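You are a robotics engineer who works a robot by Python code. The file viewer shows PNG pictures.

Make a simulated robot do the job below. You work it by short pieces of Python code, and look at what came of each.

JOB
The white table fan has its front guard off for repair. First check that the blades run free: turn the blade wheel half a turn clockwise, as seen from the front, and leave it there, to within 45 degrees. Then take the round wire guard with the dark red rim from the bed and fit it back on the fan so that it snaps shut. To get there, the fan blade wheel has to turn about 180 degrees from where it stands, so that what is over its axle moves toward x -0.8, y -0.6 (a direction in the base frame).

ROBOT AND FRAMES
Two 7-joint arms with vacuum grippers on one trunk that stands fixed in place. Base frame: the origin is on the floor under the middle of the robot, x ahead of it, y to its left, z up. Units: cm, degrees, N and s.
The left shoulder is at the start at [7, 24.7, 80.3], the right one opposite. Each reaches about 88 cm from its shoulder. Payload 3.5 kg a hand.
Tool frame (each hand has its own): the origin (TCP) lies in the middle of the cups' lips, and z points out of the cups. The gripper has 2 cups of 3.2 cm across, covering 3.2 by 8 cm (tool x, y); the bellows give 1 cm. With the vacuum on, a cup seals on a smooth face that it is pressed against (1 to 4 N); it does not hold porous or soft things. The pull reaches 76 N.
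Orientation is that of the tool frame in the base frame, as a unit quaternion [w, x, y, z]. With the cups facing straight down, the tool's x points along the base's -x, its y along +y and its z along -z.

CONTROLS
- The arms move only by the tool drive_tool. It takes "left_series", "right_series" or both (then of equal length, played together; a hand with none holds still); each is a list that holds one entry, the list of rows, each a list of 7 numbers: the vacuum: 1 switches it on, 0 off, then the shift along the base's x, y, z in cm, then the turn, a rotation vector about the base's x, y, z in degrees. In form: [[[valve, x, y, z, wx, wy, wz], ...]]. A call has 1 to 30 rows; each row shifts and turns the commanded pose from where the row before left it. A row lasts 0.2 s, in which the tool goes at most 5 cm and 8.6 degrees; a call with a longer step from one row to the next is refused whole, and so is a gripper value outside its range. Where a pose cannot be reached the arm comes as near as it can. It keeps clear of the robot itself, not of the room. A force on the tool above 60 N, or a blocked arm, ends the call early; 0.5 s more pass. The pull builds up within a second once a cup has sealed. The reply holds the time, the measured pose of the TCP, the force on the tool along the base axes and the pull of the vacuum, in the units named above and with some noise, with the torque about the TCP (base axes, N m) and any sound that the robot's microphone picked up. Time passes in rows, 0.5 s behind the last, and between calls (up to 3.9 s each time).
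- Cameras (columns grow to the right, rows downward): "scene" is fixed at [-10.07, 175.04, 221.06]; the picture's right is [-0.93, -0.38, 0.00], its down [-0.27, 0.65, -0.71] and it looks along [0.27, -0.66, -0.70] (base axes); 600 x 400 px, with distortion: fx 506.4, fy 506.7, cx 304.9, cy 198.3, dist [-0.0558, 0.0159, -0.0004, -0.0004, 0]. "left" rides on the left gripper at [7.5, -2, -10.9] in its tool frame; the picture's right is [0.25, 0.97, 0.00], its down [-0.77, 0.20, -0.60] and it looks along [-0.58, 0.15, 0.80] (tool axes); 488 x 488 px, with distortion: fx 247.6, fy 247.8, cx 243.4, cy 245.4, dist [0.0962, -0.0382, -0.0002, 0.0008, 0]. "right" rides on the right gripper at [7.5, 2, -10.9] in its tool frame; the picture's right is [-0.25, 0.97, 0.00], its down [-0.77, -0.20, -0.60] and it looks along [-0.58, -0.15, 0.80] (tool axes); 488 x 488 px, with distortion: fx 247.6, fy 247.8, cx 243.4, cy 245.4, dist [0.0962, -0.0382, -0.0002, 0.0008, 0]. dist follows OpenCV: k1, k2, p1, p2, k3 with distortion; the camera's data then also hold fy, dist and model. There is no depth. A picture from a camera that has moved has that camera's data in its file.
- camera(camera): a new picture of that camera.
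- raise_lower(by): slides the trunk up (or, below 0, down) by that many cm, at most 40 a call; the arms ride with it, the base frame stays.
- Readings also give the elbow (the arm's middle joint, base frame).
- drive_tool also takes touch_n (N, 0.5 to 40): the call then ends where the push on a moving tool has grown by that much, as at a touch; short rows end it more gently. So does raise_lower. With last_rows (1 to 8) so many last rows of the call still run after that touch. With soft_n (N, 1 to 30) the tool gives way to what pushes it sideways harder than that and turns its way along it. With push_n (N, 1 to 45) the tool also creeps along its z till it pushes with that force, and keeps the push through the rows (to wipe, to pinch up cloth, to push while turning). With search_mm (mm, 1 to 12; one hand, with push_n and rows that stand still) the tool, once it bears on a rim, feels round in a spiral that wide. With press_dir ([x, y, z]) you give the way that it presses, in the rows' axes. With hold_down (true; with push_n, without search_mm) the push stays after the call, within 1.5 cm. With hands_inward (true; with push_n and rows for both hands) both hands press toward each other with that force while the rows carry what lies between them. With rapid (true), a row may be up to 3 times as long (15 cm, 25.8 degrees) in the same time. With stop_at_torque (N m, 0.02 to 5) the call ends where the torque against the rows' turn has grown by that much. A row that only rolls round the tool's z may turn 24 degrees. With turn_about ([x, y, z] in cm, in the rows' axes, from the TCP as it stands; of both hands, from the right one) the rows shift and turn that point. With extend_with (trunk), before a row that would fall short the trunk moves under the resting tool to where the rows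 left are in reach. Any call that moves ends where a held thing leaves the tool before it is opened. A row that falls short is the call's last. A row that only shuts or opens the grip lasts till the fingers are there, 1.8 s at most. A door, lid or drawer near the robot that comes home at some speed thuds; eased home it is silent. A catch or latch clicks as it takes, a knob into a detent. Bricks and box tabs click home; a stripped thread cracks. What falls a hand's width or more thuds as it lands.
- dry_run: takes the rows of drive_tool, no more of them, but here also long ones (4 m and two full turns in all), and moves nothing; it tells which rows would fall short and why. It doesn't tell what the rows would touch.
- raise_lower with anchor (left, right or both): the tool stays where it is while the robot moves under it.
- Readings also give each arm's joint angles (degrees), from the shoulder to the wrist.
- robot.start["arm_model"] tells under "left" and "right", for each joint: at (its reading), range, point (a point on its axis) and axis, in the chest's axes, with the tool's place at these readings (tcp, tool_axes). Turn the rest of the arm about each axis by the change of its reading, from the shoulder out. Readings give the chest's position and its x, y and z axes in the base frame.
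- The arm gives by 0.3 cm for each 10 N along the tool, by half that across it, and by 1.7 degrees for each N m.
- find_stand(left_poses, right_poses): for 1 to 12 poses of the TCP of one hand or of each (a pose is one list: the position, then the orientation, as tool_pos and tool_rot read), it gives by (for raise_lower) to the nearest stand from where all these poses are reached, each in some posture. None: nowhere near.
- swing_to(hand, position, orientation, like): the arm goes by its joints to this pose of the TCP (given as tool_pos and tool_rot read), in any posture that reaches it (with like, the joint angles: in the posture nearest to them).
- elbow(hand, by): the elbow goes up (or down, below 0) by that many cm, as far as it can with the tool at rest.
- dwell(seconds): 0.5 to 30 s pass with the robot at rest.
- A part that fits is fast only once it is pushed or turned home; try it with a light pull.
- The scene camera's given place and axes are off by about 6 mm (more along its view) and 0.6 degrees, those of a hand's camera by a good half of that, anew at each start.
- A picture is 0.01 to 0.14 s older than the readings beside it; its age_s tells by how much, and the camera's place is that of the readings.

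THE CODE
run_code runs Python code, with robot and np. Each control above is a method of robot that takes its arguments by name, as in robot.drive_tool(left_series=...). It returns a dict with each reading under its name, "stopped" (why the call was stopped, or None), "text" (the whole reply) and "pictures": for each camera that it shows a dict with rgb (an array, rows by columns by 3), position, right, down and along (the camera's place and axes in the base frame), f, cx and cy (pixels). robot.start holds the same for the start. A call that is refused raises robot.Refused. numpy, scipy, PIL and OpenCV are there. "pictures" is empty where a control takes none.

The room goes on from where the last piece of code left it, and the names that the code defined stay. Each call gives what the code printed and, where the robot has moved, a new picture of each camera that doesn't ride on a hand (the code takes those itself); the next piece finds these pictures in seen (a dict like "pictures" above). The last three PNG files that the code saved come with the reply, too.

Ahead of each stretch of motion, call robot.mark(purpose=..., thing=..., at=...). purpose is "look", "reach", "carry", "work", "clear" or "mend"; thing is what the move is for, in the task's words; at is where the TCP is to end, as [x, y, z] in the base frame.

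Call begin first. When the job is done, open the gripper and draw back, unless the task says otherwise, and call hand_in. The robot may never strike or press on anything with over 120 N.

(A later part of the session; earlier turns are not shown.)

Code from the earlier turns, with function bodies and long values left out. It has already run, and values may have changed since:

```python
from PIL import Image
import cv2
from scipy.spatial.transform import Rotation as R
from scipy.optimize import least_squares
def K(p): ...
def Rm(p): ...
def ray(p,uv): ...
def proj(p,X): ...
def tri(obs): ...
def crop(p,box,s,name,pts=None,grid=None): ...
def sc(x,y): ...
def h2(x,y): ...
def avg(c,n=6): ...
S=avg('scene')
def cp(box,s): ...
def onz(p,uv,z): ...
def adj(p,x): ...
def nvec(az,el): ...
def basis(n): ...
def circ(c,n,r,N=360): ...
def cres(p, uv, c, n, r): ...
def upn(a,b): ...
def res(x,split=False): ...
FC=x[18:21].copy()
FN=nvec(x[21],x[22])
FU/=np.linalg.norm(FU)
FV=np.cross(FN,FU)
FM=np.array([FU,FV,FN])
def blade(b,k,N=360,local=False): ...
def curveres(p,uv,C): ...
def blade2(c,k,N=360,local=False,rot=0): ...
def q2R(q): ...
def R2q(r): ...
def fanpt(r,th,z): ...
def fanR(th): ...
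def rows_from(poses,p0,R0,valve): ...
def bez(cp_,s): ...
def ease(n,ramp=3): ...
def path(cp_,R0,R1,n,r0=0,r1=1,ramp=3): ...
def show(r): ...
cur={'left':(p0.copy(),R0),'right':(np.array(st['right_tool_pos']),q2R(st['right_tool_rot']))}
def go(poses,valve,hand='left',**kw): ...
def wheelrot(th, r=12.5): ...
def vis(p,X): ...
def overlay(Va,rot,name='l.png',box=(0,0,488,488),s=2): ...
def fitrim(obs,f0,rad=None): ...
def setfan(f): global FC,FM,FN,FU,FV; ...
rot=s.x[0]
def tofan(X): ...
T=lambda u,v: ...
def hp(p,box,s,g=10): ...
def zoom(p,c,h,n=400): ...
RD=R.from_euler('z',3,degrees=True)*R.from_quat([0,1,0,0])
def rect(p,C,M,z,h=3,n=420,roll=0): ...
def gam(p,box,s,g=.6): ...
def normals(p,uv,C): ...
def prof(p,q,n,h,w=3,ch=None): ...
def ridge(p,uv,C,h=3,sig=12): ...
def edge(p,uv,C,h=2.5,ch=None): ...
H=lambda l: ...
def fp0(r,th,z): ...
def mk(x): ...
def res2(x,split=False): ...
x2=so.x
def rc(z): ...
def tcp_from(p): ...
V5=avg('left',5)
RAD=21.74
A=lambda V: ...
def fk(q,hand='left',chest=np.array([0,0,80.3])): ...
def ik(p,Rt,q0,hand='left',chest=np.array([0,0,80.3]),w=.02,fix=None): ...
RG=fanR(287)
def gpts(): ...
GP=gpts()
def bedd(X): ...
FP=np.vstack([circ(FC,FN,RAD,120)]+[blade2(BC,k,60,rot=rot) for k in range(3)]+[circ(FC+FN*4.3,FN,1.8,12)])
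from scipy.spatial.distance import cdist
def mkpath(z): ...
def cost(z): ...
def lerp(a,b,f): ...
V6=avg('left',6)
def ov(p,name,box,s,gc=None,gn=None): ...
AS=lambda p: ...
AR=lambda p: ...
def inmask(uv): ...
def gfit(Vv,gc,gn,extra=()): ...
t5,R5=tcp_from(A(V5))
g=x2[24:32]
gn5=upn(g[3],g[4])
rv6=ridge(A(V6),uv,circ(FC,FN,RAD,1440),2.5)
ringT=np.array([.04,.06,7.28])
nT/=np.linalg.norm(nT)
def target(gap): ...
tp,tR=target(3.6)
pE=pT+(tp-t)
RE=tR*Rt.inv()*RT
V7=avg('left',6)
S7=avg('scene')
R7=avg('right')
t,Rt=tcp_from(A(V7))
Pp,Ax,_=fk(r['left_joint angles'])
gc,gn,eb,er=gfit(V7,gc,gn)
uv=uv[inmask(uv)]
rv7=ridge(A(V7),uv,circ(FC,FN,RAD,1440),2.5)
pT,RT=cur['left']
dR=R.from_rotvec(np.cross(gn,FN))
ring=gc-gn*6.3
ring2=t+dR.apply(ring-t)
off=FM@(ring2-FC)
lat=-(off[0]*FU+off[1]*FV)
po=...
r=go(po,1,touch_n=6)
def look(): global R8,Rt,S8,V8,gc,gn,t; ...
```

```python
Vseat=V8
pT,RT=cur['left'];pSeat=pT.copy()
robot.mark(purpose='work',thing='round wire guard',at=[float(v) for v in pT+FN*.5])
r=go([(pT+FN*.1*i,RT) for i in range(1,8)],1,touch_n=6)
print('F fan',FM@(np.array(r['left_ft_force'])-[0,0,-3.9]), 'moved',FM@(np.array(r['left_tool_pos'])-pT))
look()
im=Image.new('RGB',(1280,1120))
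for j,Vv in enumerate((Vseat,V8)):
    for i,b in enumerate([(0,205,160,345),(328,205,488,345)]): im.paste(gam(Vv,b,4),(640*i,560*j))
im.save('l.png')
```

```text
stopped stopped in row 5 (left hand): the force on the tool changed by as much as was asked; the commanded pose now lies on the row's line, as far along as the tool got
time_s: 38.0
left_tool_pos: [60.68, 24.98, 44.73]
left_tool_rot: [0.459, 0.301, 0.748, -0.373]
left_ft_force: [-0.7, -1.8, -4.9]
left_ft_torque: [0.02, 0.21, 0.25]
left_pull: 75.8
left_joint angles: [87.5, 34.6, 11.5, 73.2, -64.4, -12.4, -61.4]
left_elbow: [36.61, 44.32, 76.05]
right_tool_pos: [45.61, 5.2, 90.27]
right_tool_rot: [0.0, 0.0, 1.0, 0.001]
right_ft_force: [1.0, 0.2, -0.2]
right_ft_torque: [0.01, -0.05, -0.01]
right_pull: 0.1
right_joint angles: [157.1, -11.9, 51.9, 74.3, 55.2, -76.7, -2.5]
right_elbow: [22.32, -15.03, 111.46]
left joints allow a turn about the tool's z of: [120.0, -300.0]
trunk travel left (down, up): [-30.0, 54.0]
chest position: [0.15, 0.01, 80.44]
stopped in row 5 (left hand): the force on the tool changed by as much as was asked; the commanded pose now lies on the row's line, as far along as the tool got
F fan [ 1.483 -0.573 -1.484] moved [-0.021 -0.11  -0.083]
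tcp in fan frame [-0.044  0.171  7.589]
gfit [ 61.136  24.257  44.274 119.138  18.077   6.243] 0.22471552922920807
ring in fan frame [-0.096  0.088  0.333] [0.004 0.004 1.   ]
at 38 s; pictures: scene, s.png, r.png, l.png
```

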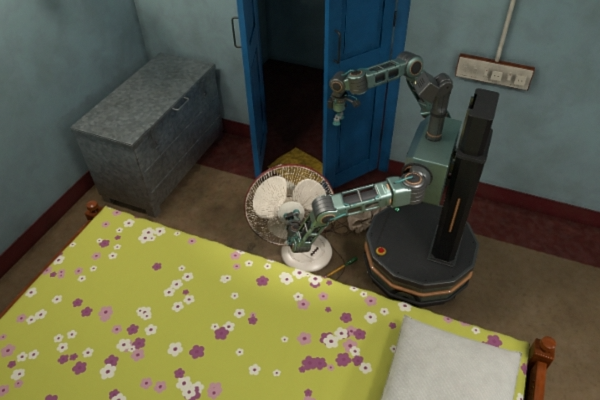

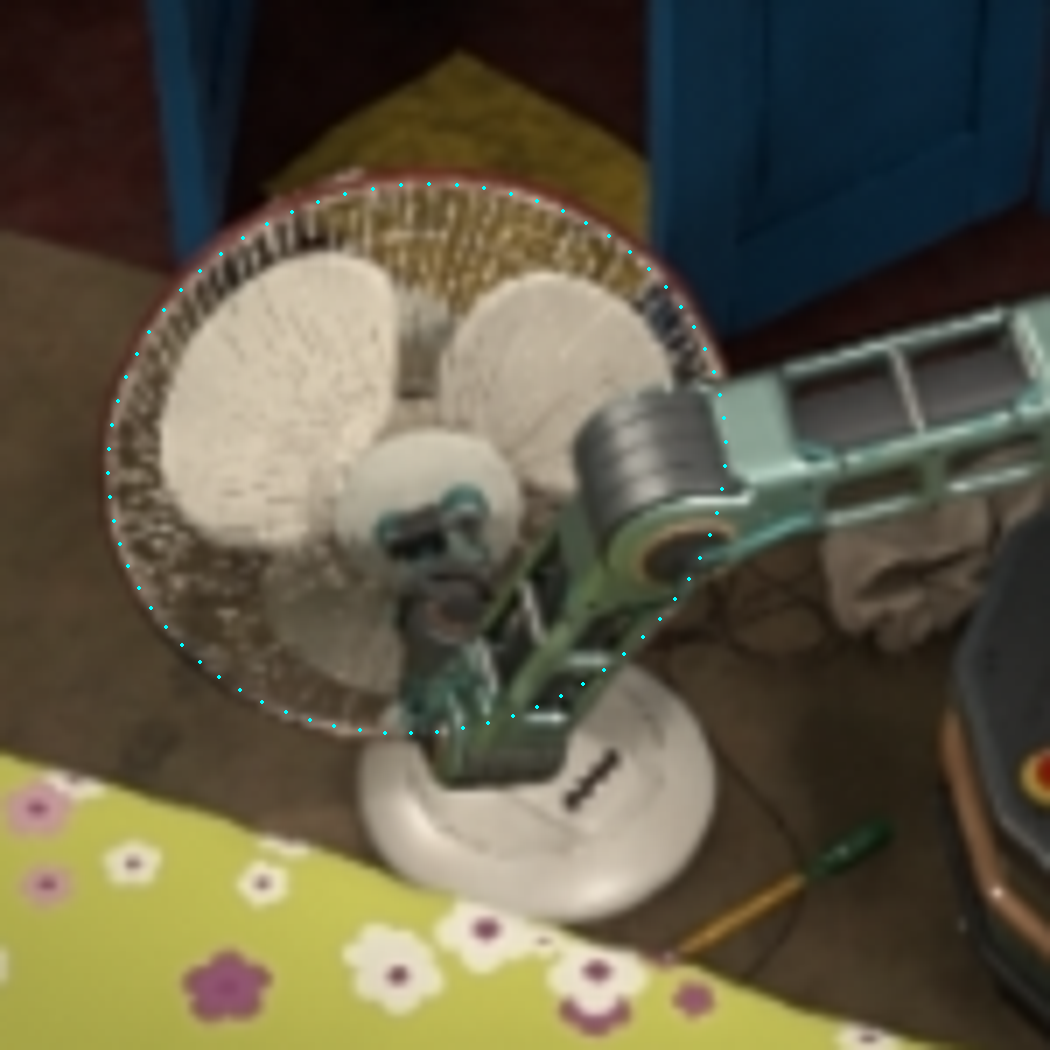

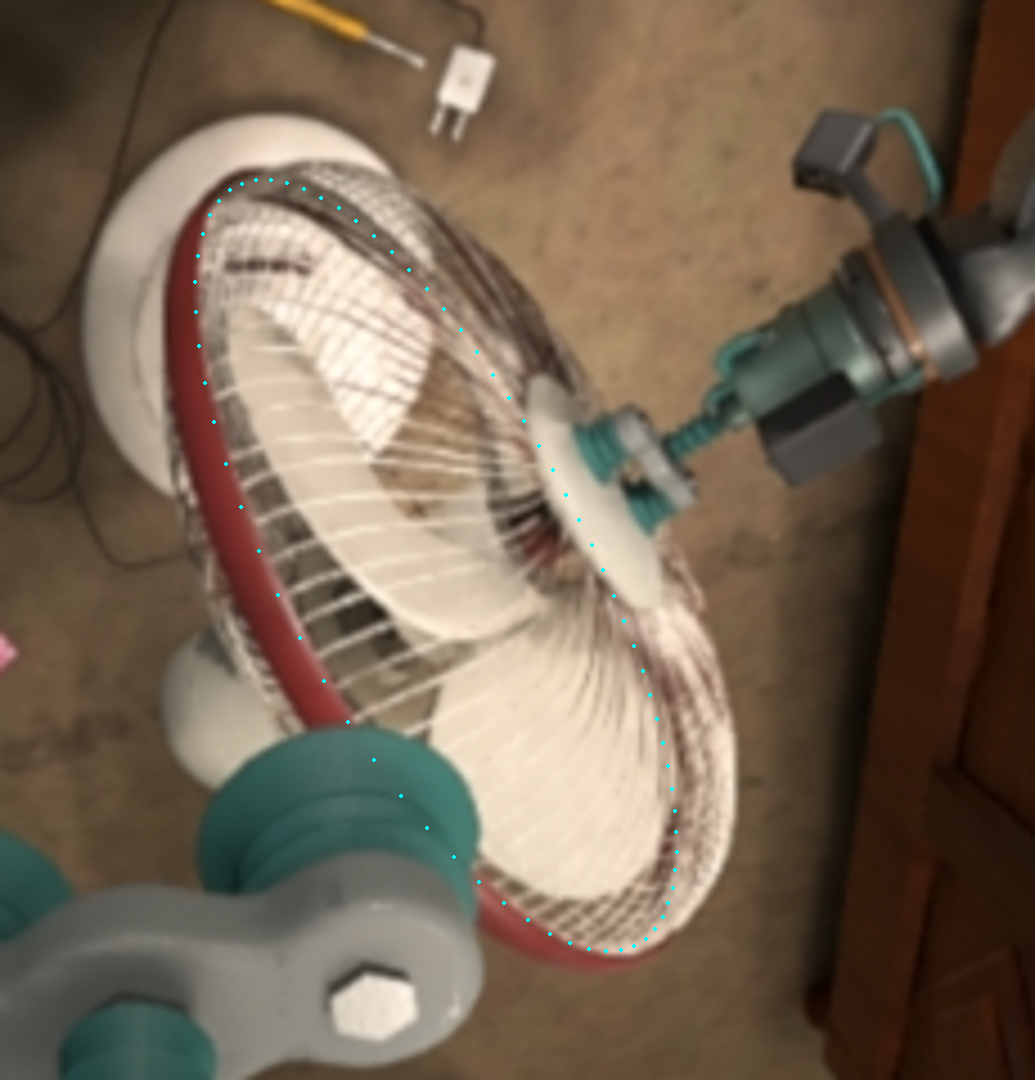

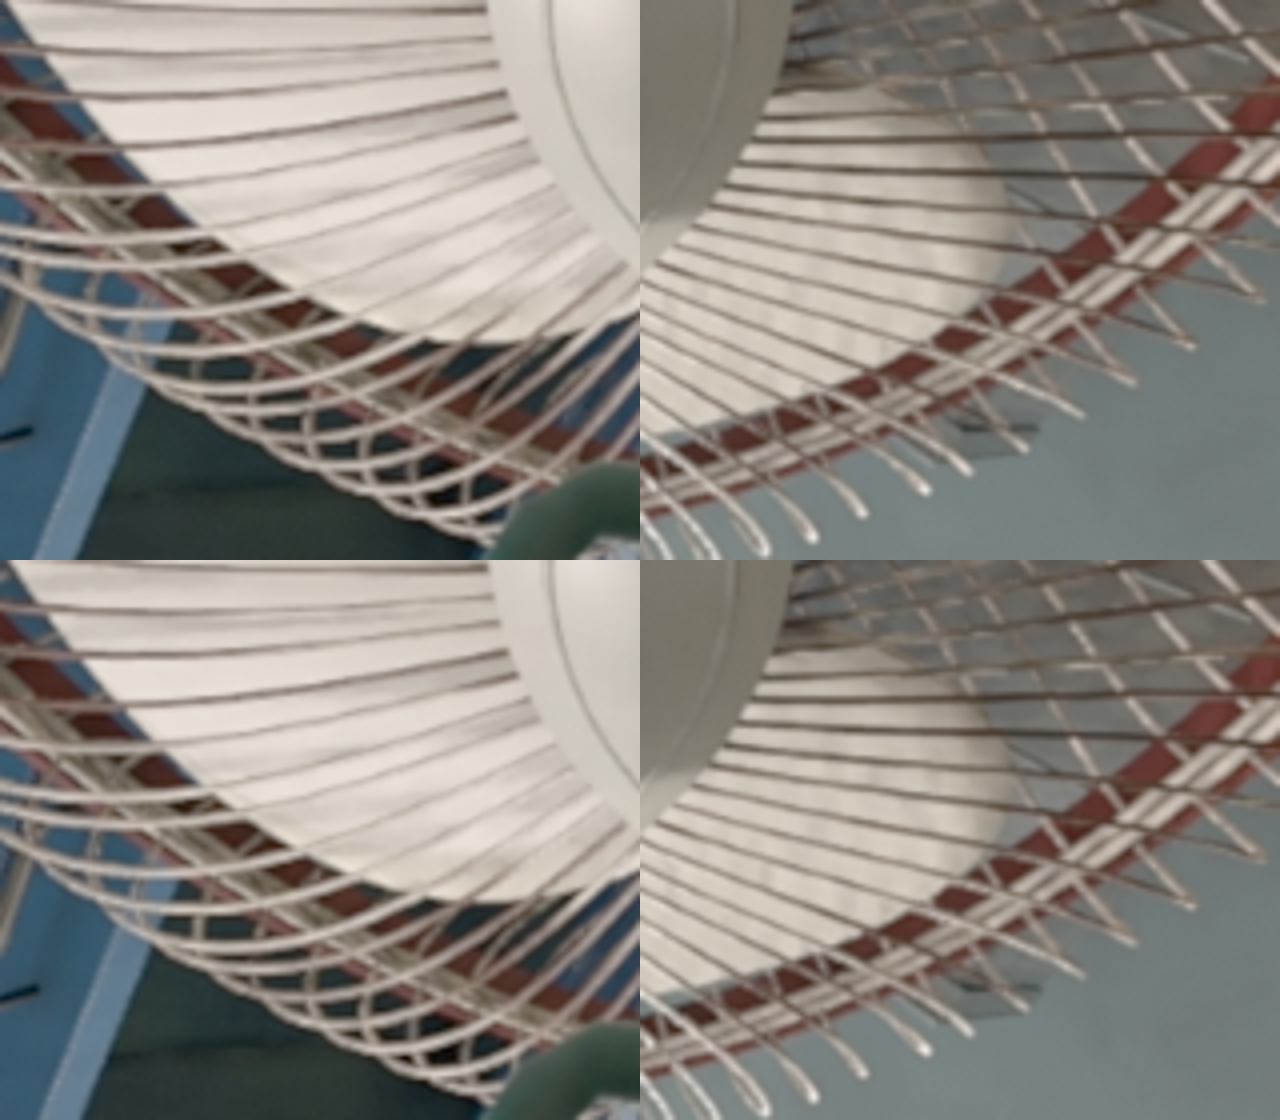

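```python
n0=nvec(x2[21],x2[22]);c0=x2[18:21]
axn=np.cross(FN,n0);ang=np.arcsin(np.linalg.norm(axn));axn/=np.linalg.norm(axn)
d_=(c0-FC)@(n0-FN)/((n0-FN)@(n0-FN));piv=FC-d_*FN
print(axn,np.degrees(ang),d_,piv,c0-d_*n0)
pT,RT=cur['left'];pv=piv+(pT-t)
po=[]
for e in ease(8,2.5):
    rr=R.from_rotvec(axn*ang*e);po.append((pv+rr.apply(pT-pv),rr*RT))
d=robot.dry_run(left_series=[rows_from(po,pT,RT,1)])['text'];print(d);assert 'every row' in d
robot.mark(purpose='mend',thing='white table fan',at=[float(v) for v in po[-1][0]])
r=go(po,1,touch_n=10)
setfan(x2[18:23])
print('F fan',FM@(np.array(r['left_ft_force'])-[0,0,-3.9]))
look()
```

```text
[ 0.345 -0.15   0.927] 7.364170006138681 12.912995649108971 [70.049  7.965 38.178] [70.025  8.02  38.244]
every row is in reach
stopped None
time_s: 39.9
left_tool_pos: [58.61, 23.54, 45.51]
left_tool_rot: [0.479, 0.273, 0.768, -0.327]
left_ft_force: [3.6, -0.3, -2.0]
left_ft_torque: [0.11, 0.28, 0.16]
left_pull: 75.2
left_joint angles: [93.5, 34.4, 8.0, 88.0, -60.8, -0.2, -70.2]
left_elbow: [36.81, 44.51, 79.43]
right_tool_pos: [45.61, 5.17, 90.27]
right_tool_rot: [0.0, 0.0, 1.0, 0.001]
right_ft_force: [-0.1, 0.2, -0.4]
right_ft_torque: [-0.01, 0.02, -0.01]
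right_pull: 0.0
right_joint angles: [157.0, -11.8, 51.9, 74.3, 55.2, -76.6, -2.4]
right_elbow: [22.32, -15.03, 111.46]
left joints allow a turn about the tool's z of: [110.0, -270.0]
trunk travel left (down, up): [-30.0, 54.0]
chest position: [0.15, -0.0, 80.45]
F fan [-2.715  2.583 -1.617]
tcp in fan frame [-0.038  0.241  7.492]
gfit [ 59.198  22.751  44.865 126.173  20.139   6.247] 0.24506377207433788
ring in fan frame [-0.026  0.097  0.23 ] [-0.005  0.013  1.   ]
at 40 s; pictures: scene, l.png, s.png, r.png
```

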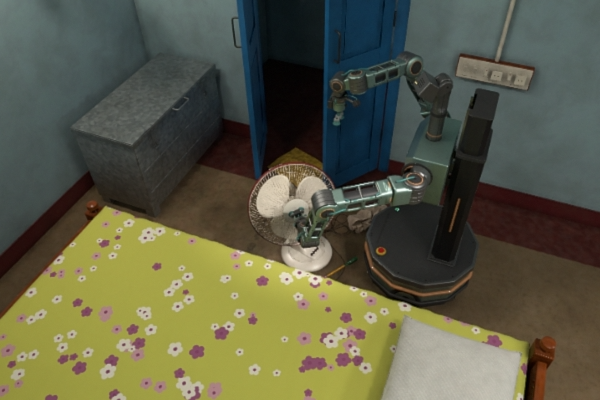

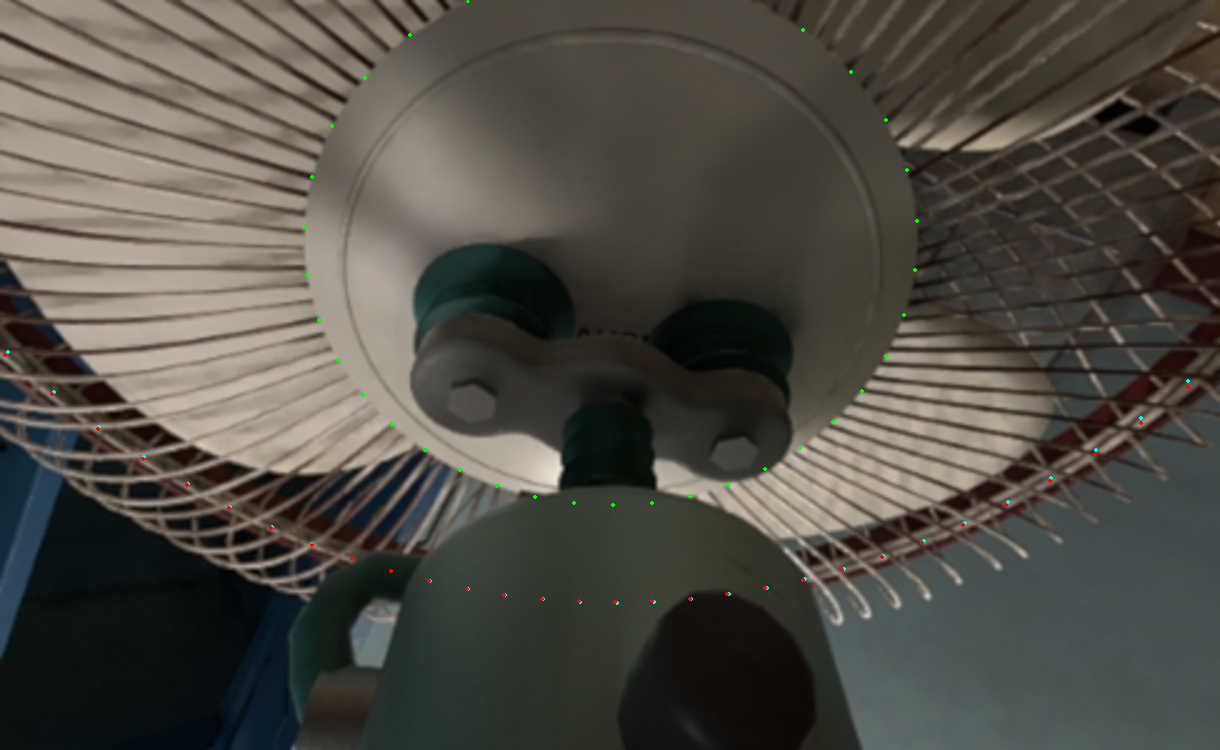

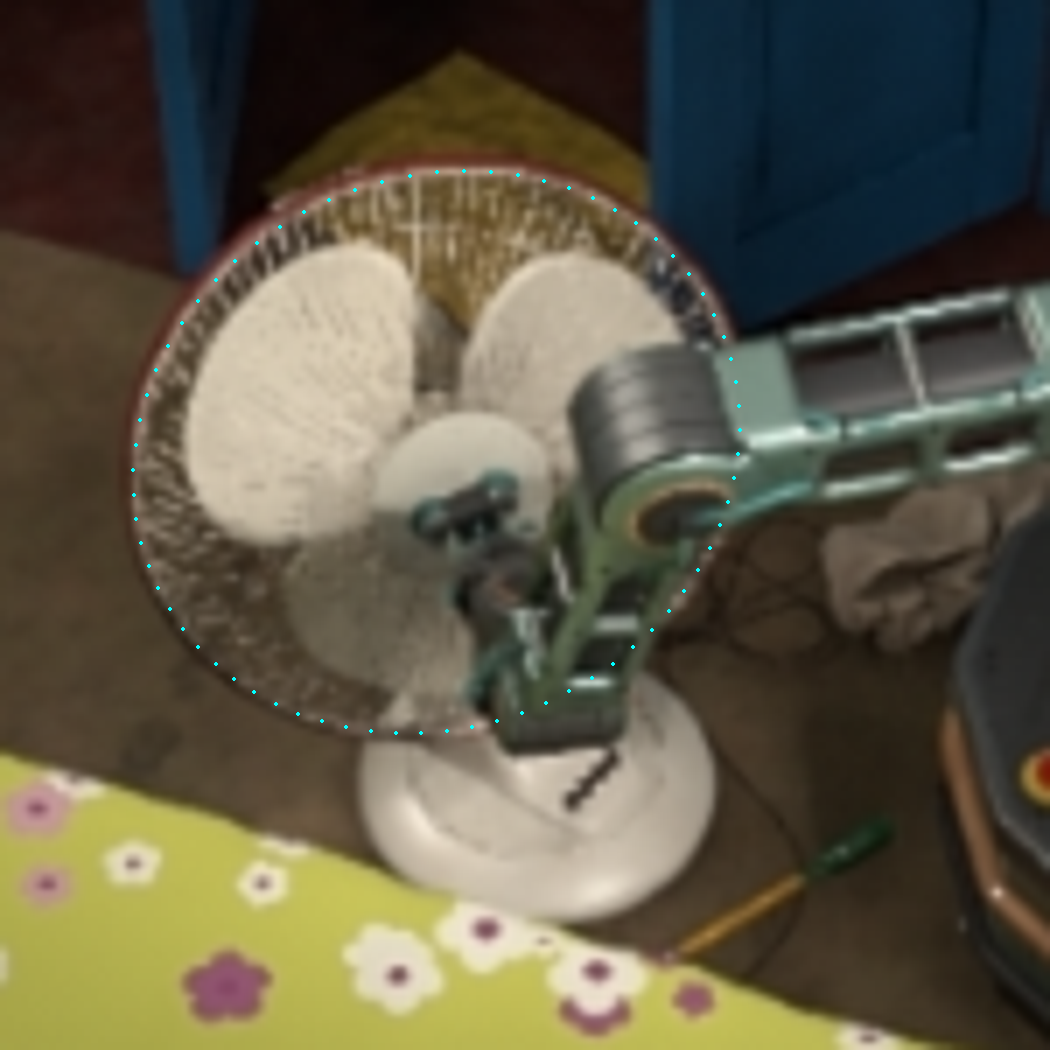

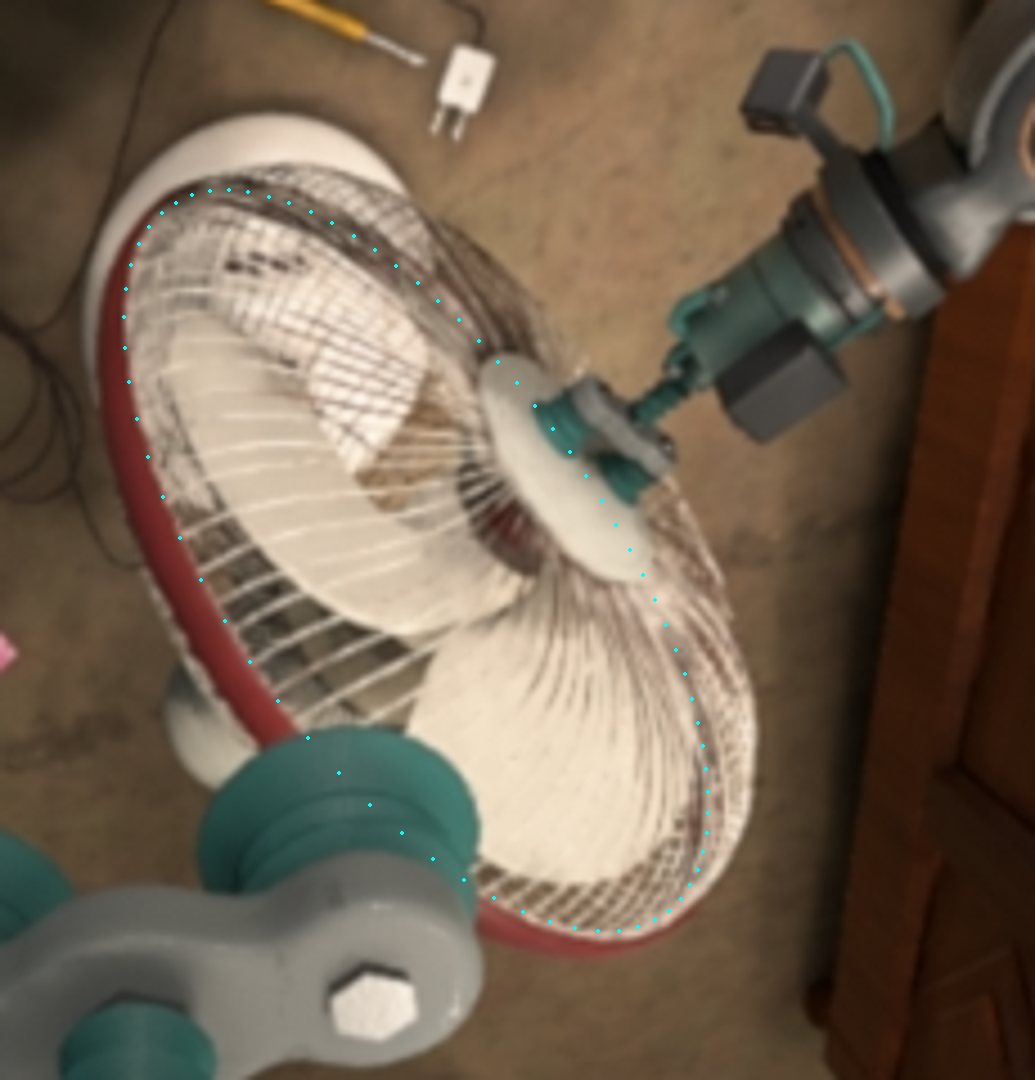

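```python
pT,RT=cur['left']
end=pT+FN*11+np.array([-2,0,9.]);Rend=R.from_rotvec((RD*RT.inv()).as_rotvec()*.3)*RT
robot.mark(purpose='clear',thing='round wire guard',at=[float(v) for v in end])
r=go([(pT,RT)],0)
assert r['left_pull']<3
po=path([pT,pT+FN*8,end],RT,Rend,8,.2,1,ramp=3)
d=robot.dry_run(left_series=[rows_from(po,pT,RT,0)])['text'];print(d);assert 'every row' in d
r=go(po,0)
V9=avg('left',4);S9=avg('scene',4);R9=avg('right',4)
crop(V9,(0,0,488,488),2,'l.png')
overlay(AS(S9),-164,'s.png',(235,150,350,285),8);ov(AR(R9),'r.png',(210,50,440,290),4.5)
```

```text
stopped None
time_s: 40.9
left_tool_pos: [58.51, 23.58, 45.47]
left_tool_rot: [0.48, 0.274, 0.767, -0.324]
left_ft_force: [0.1, 0.9, -0.2]
left_mean force: [1.0, 0.17, -0.46]
left_ft_torque: [-0.02, -0.01, -0.04]
left_pull: 0.1
left_joint angles: [93.4, 34.4, 7.9, 88.1, -61.0, 0.0, -70.8]
left_elbow: [36.96, 44.59, 79.24]
right_tool_pos: [45.58, 5.15, 90.29]
right_tool_rot: [0.0, 0.0, 1.0, 0.001]
right_ft_force: [-0.2, 0.6, -0.2]
right_mean force: [0.22, 0.02, -0.02]
right_ft_torque: [-0.03, 0.02, 0.01]
right_pull: 0.0
right_joint angles: [157.0, -11.8, 51.9, 74.4, 55.2, -76.6, -2.4]
right_elbow: [22.03, -14.61, 111.27]
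left joints allow a turn about the tool's z of: [110.0, -270.0]
trunk travel left (down, up): [-30.0, 54.0]
chest position: [0.12, -0.01, 80.45]
every row is in reach
stopped None
time_s: 43.0
left_tool_pos: [50.49, 31.85, 58.18]
left_tool_rot: [0.353, 0.191, 0.885, -0.238]
left_ft_force: [1.0, 0.4, 0.1]
left_ft_torque: [0.0, 0.0, 0.0]
left_pull: 0.1
left_joint angles: [137.0, 32.6, -21.7, 120.6, -43.6, -1.2, -59.2]
left_elbow: [29.19, 44.85, 100.0]
right_tool_pos: [45.58, 5.16, 90.29]
right_tool_rot: [0.0, 0.0, 1.0, 0.001]
right_ft_force: [0.7, 0.1, 0.0]
right_ft_torque: [-0.01, -0.03, -0.01]
right_pull: 0.1
right_joint angles: [157.1, -11.8, 51.9, 74.3, 55.2, -76.6, -2.5]
right_elbow: [22.4, -15.11, 111.64]
left joints allow a turn about the tool's z of: [120.0, -240.0]
trunk travel left (down, up): [-30.0, 54.0]
chest position: [0.13, -0.0, 80.44]
at 43 s; pictures: scene, l.png, s.png, r.png
```

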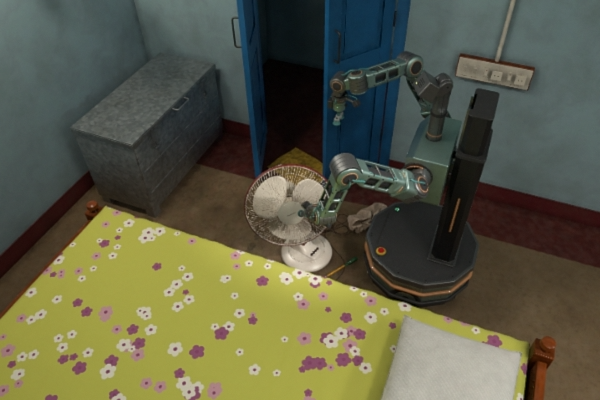

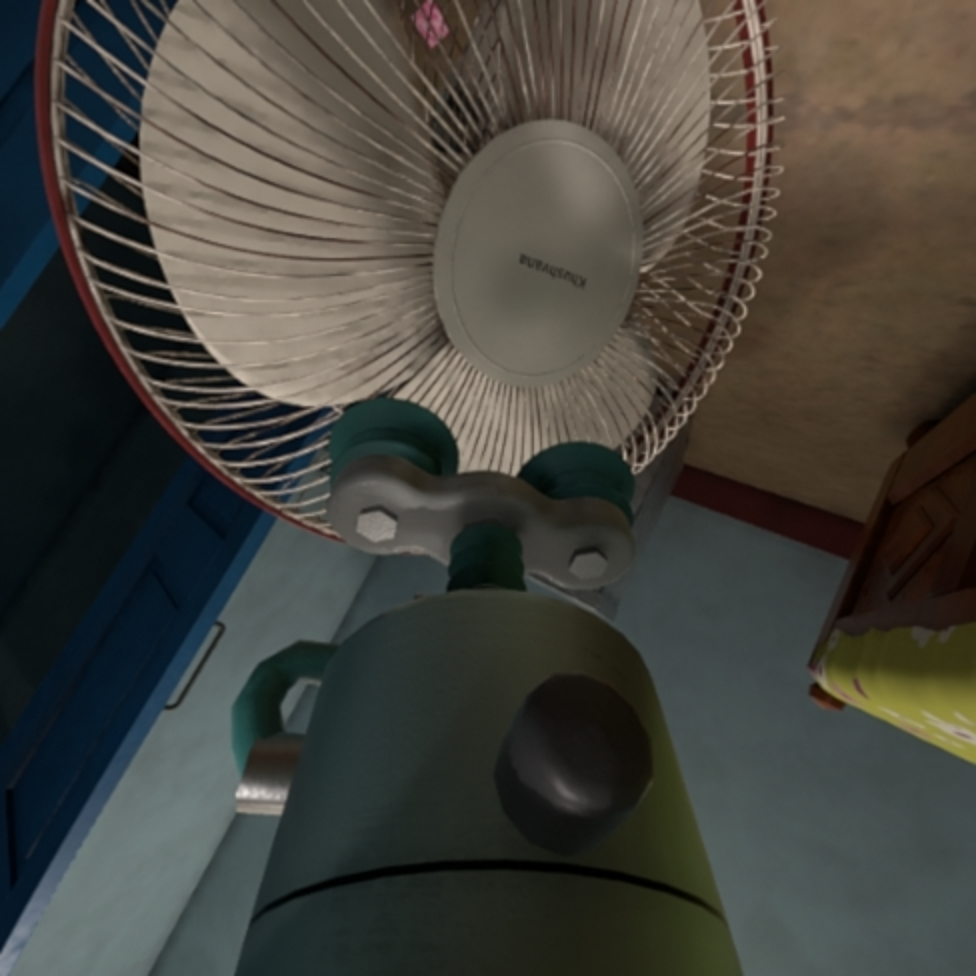

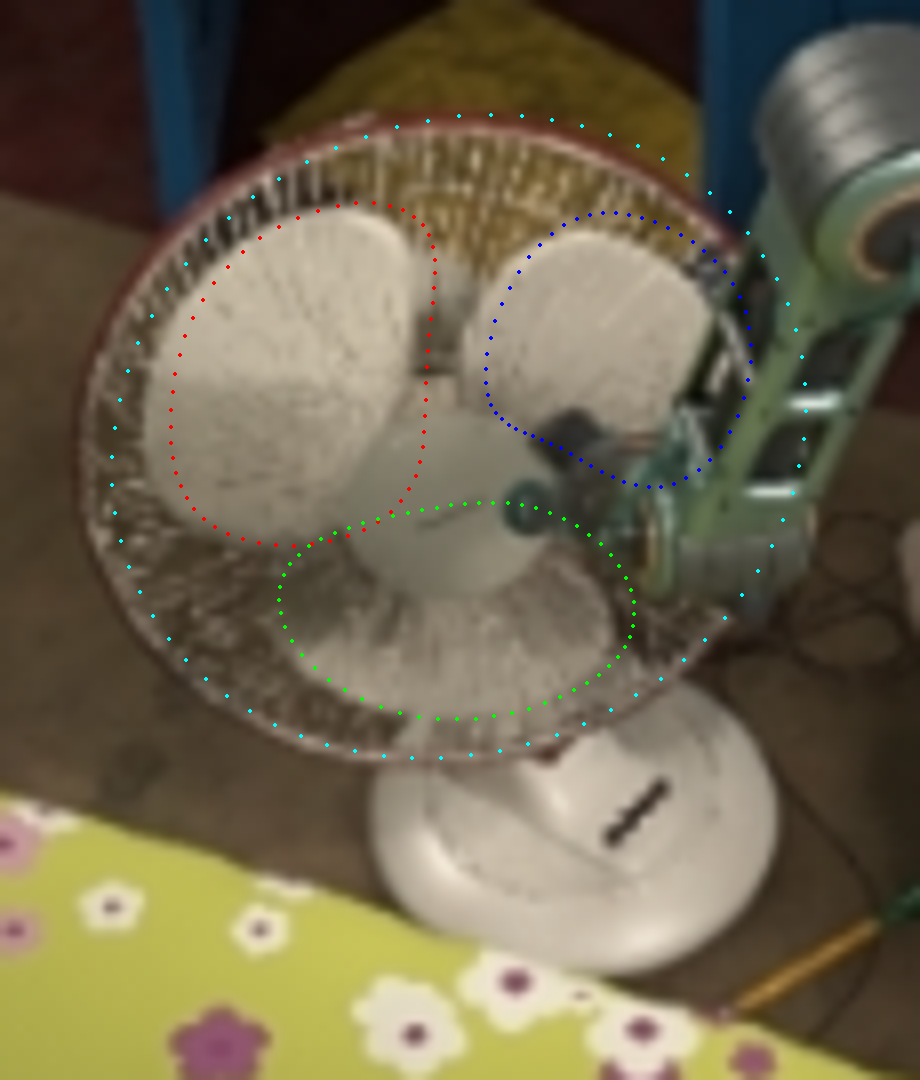

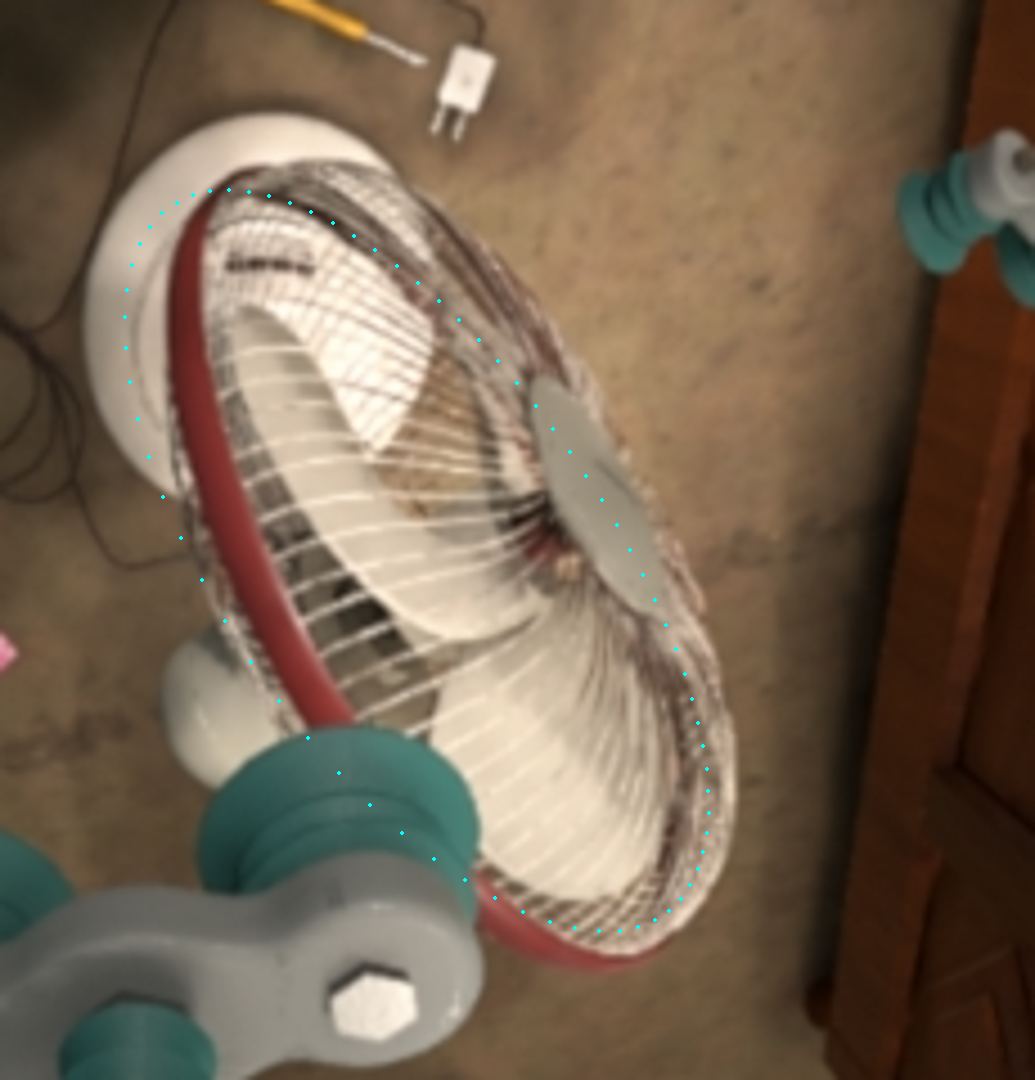

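```python
setfan(x2[32:37])
V9=avg('left',4);S9=avg('scene',4);R9=avg('right',4)
gc,gn,eb,er=gfit(V9,FC+FN*6.7,FN)
print('ring in fan frame',FM@(gc-gn*6.3-FC),FM@gn)
overlay(A(V9),rot);overlay(AS(S9),rot,'s.png',(235,150,350,285),8)
a=np.abs(S9['rgb'].astype(int)-S['rgb']).clip(0,85)*3
Image.fromarray(a.astype(np.uint8)).resize((1200,800)).save('r.png')
```

```text
gfit [ 60.972  24.183  44.33  118.559  18.222   6.543] 0.44407725283464594
ring in fan frame [0.144 0.121 0.364] [-0.006  0.007  1.   ]
at 43 s; pictures: l.png, s.png, r.png
```

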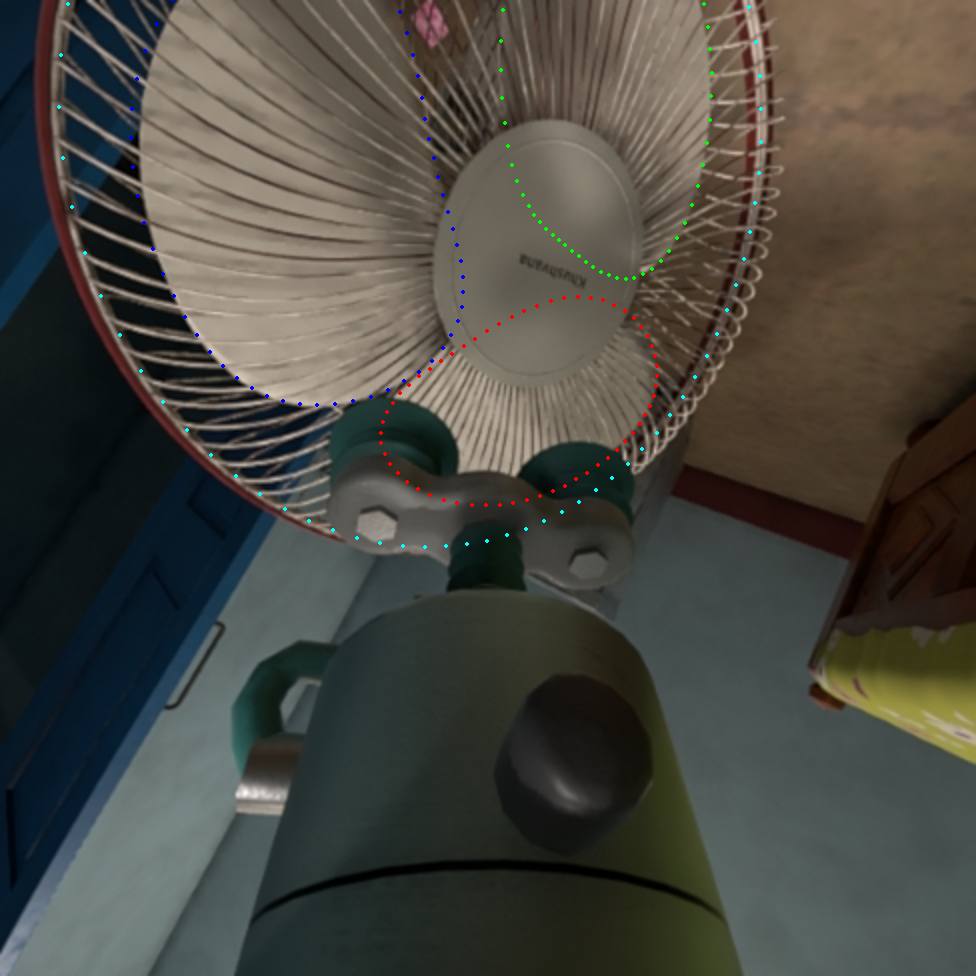

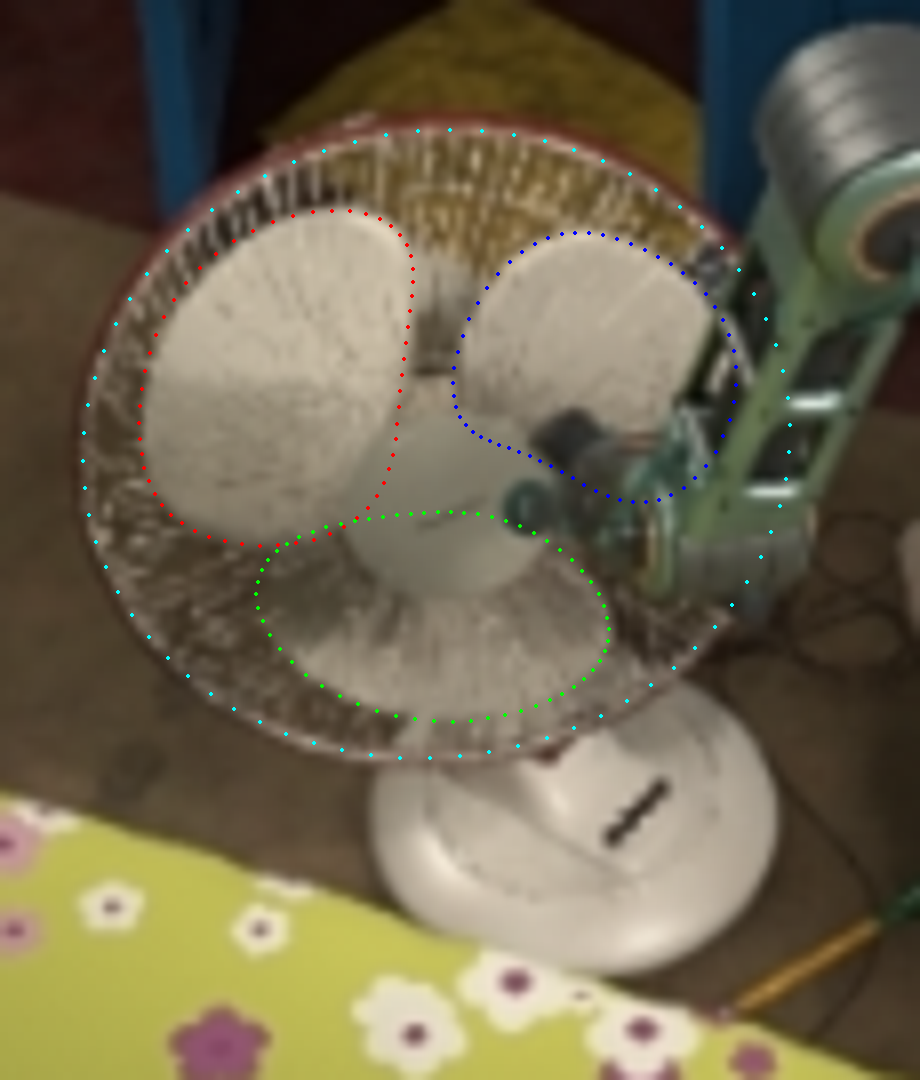

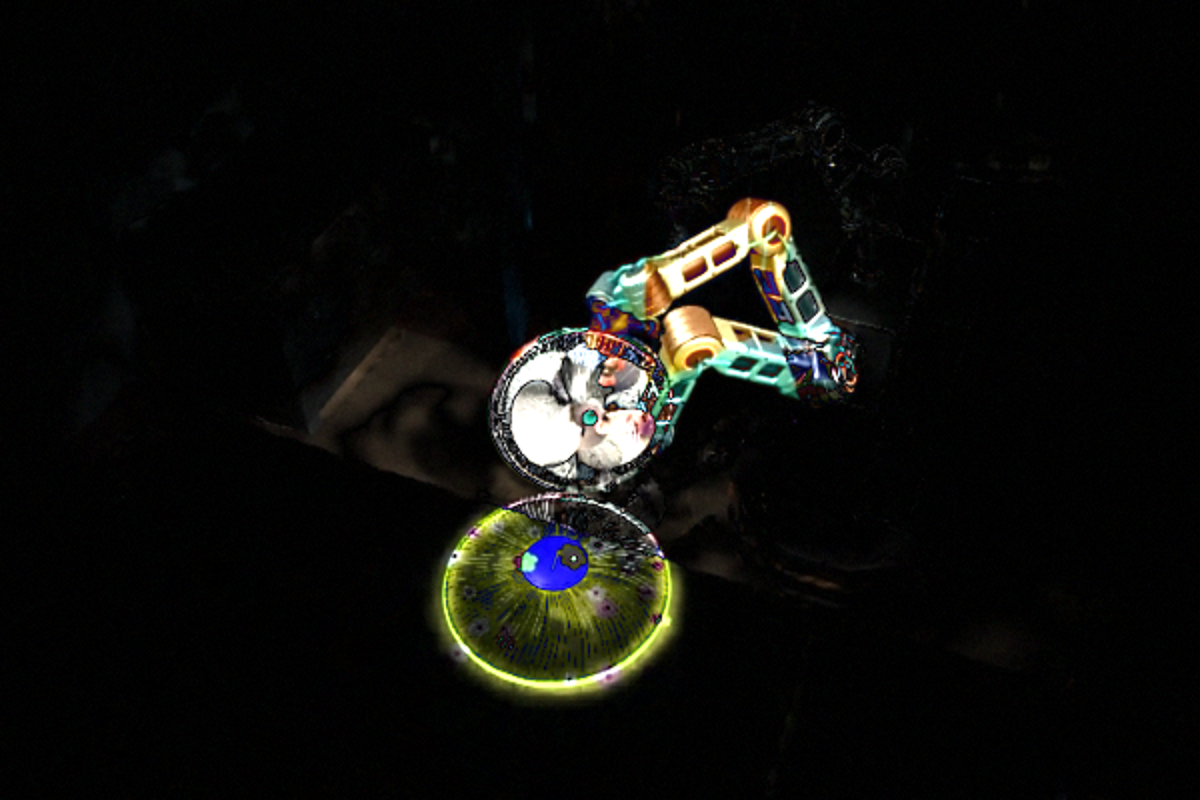

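Request:
hand_in()

```text
Handed in.
```

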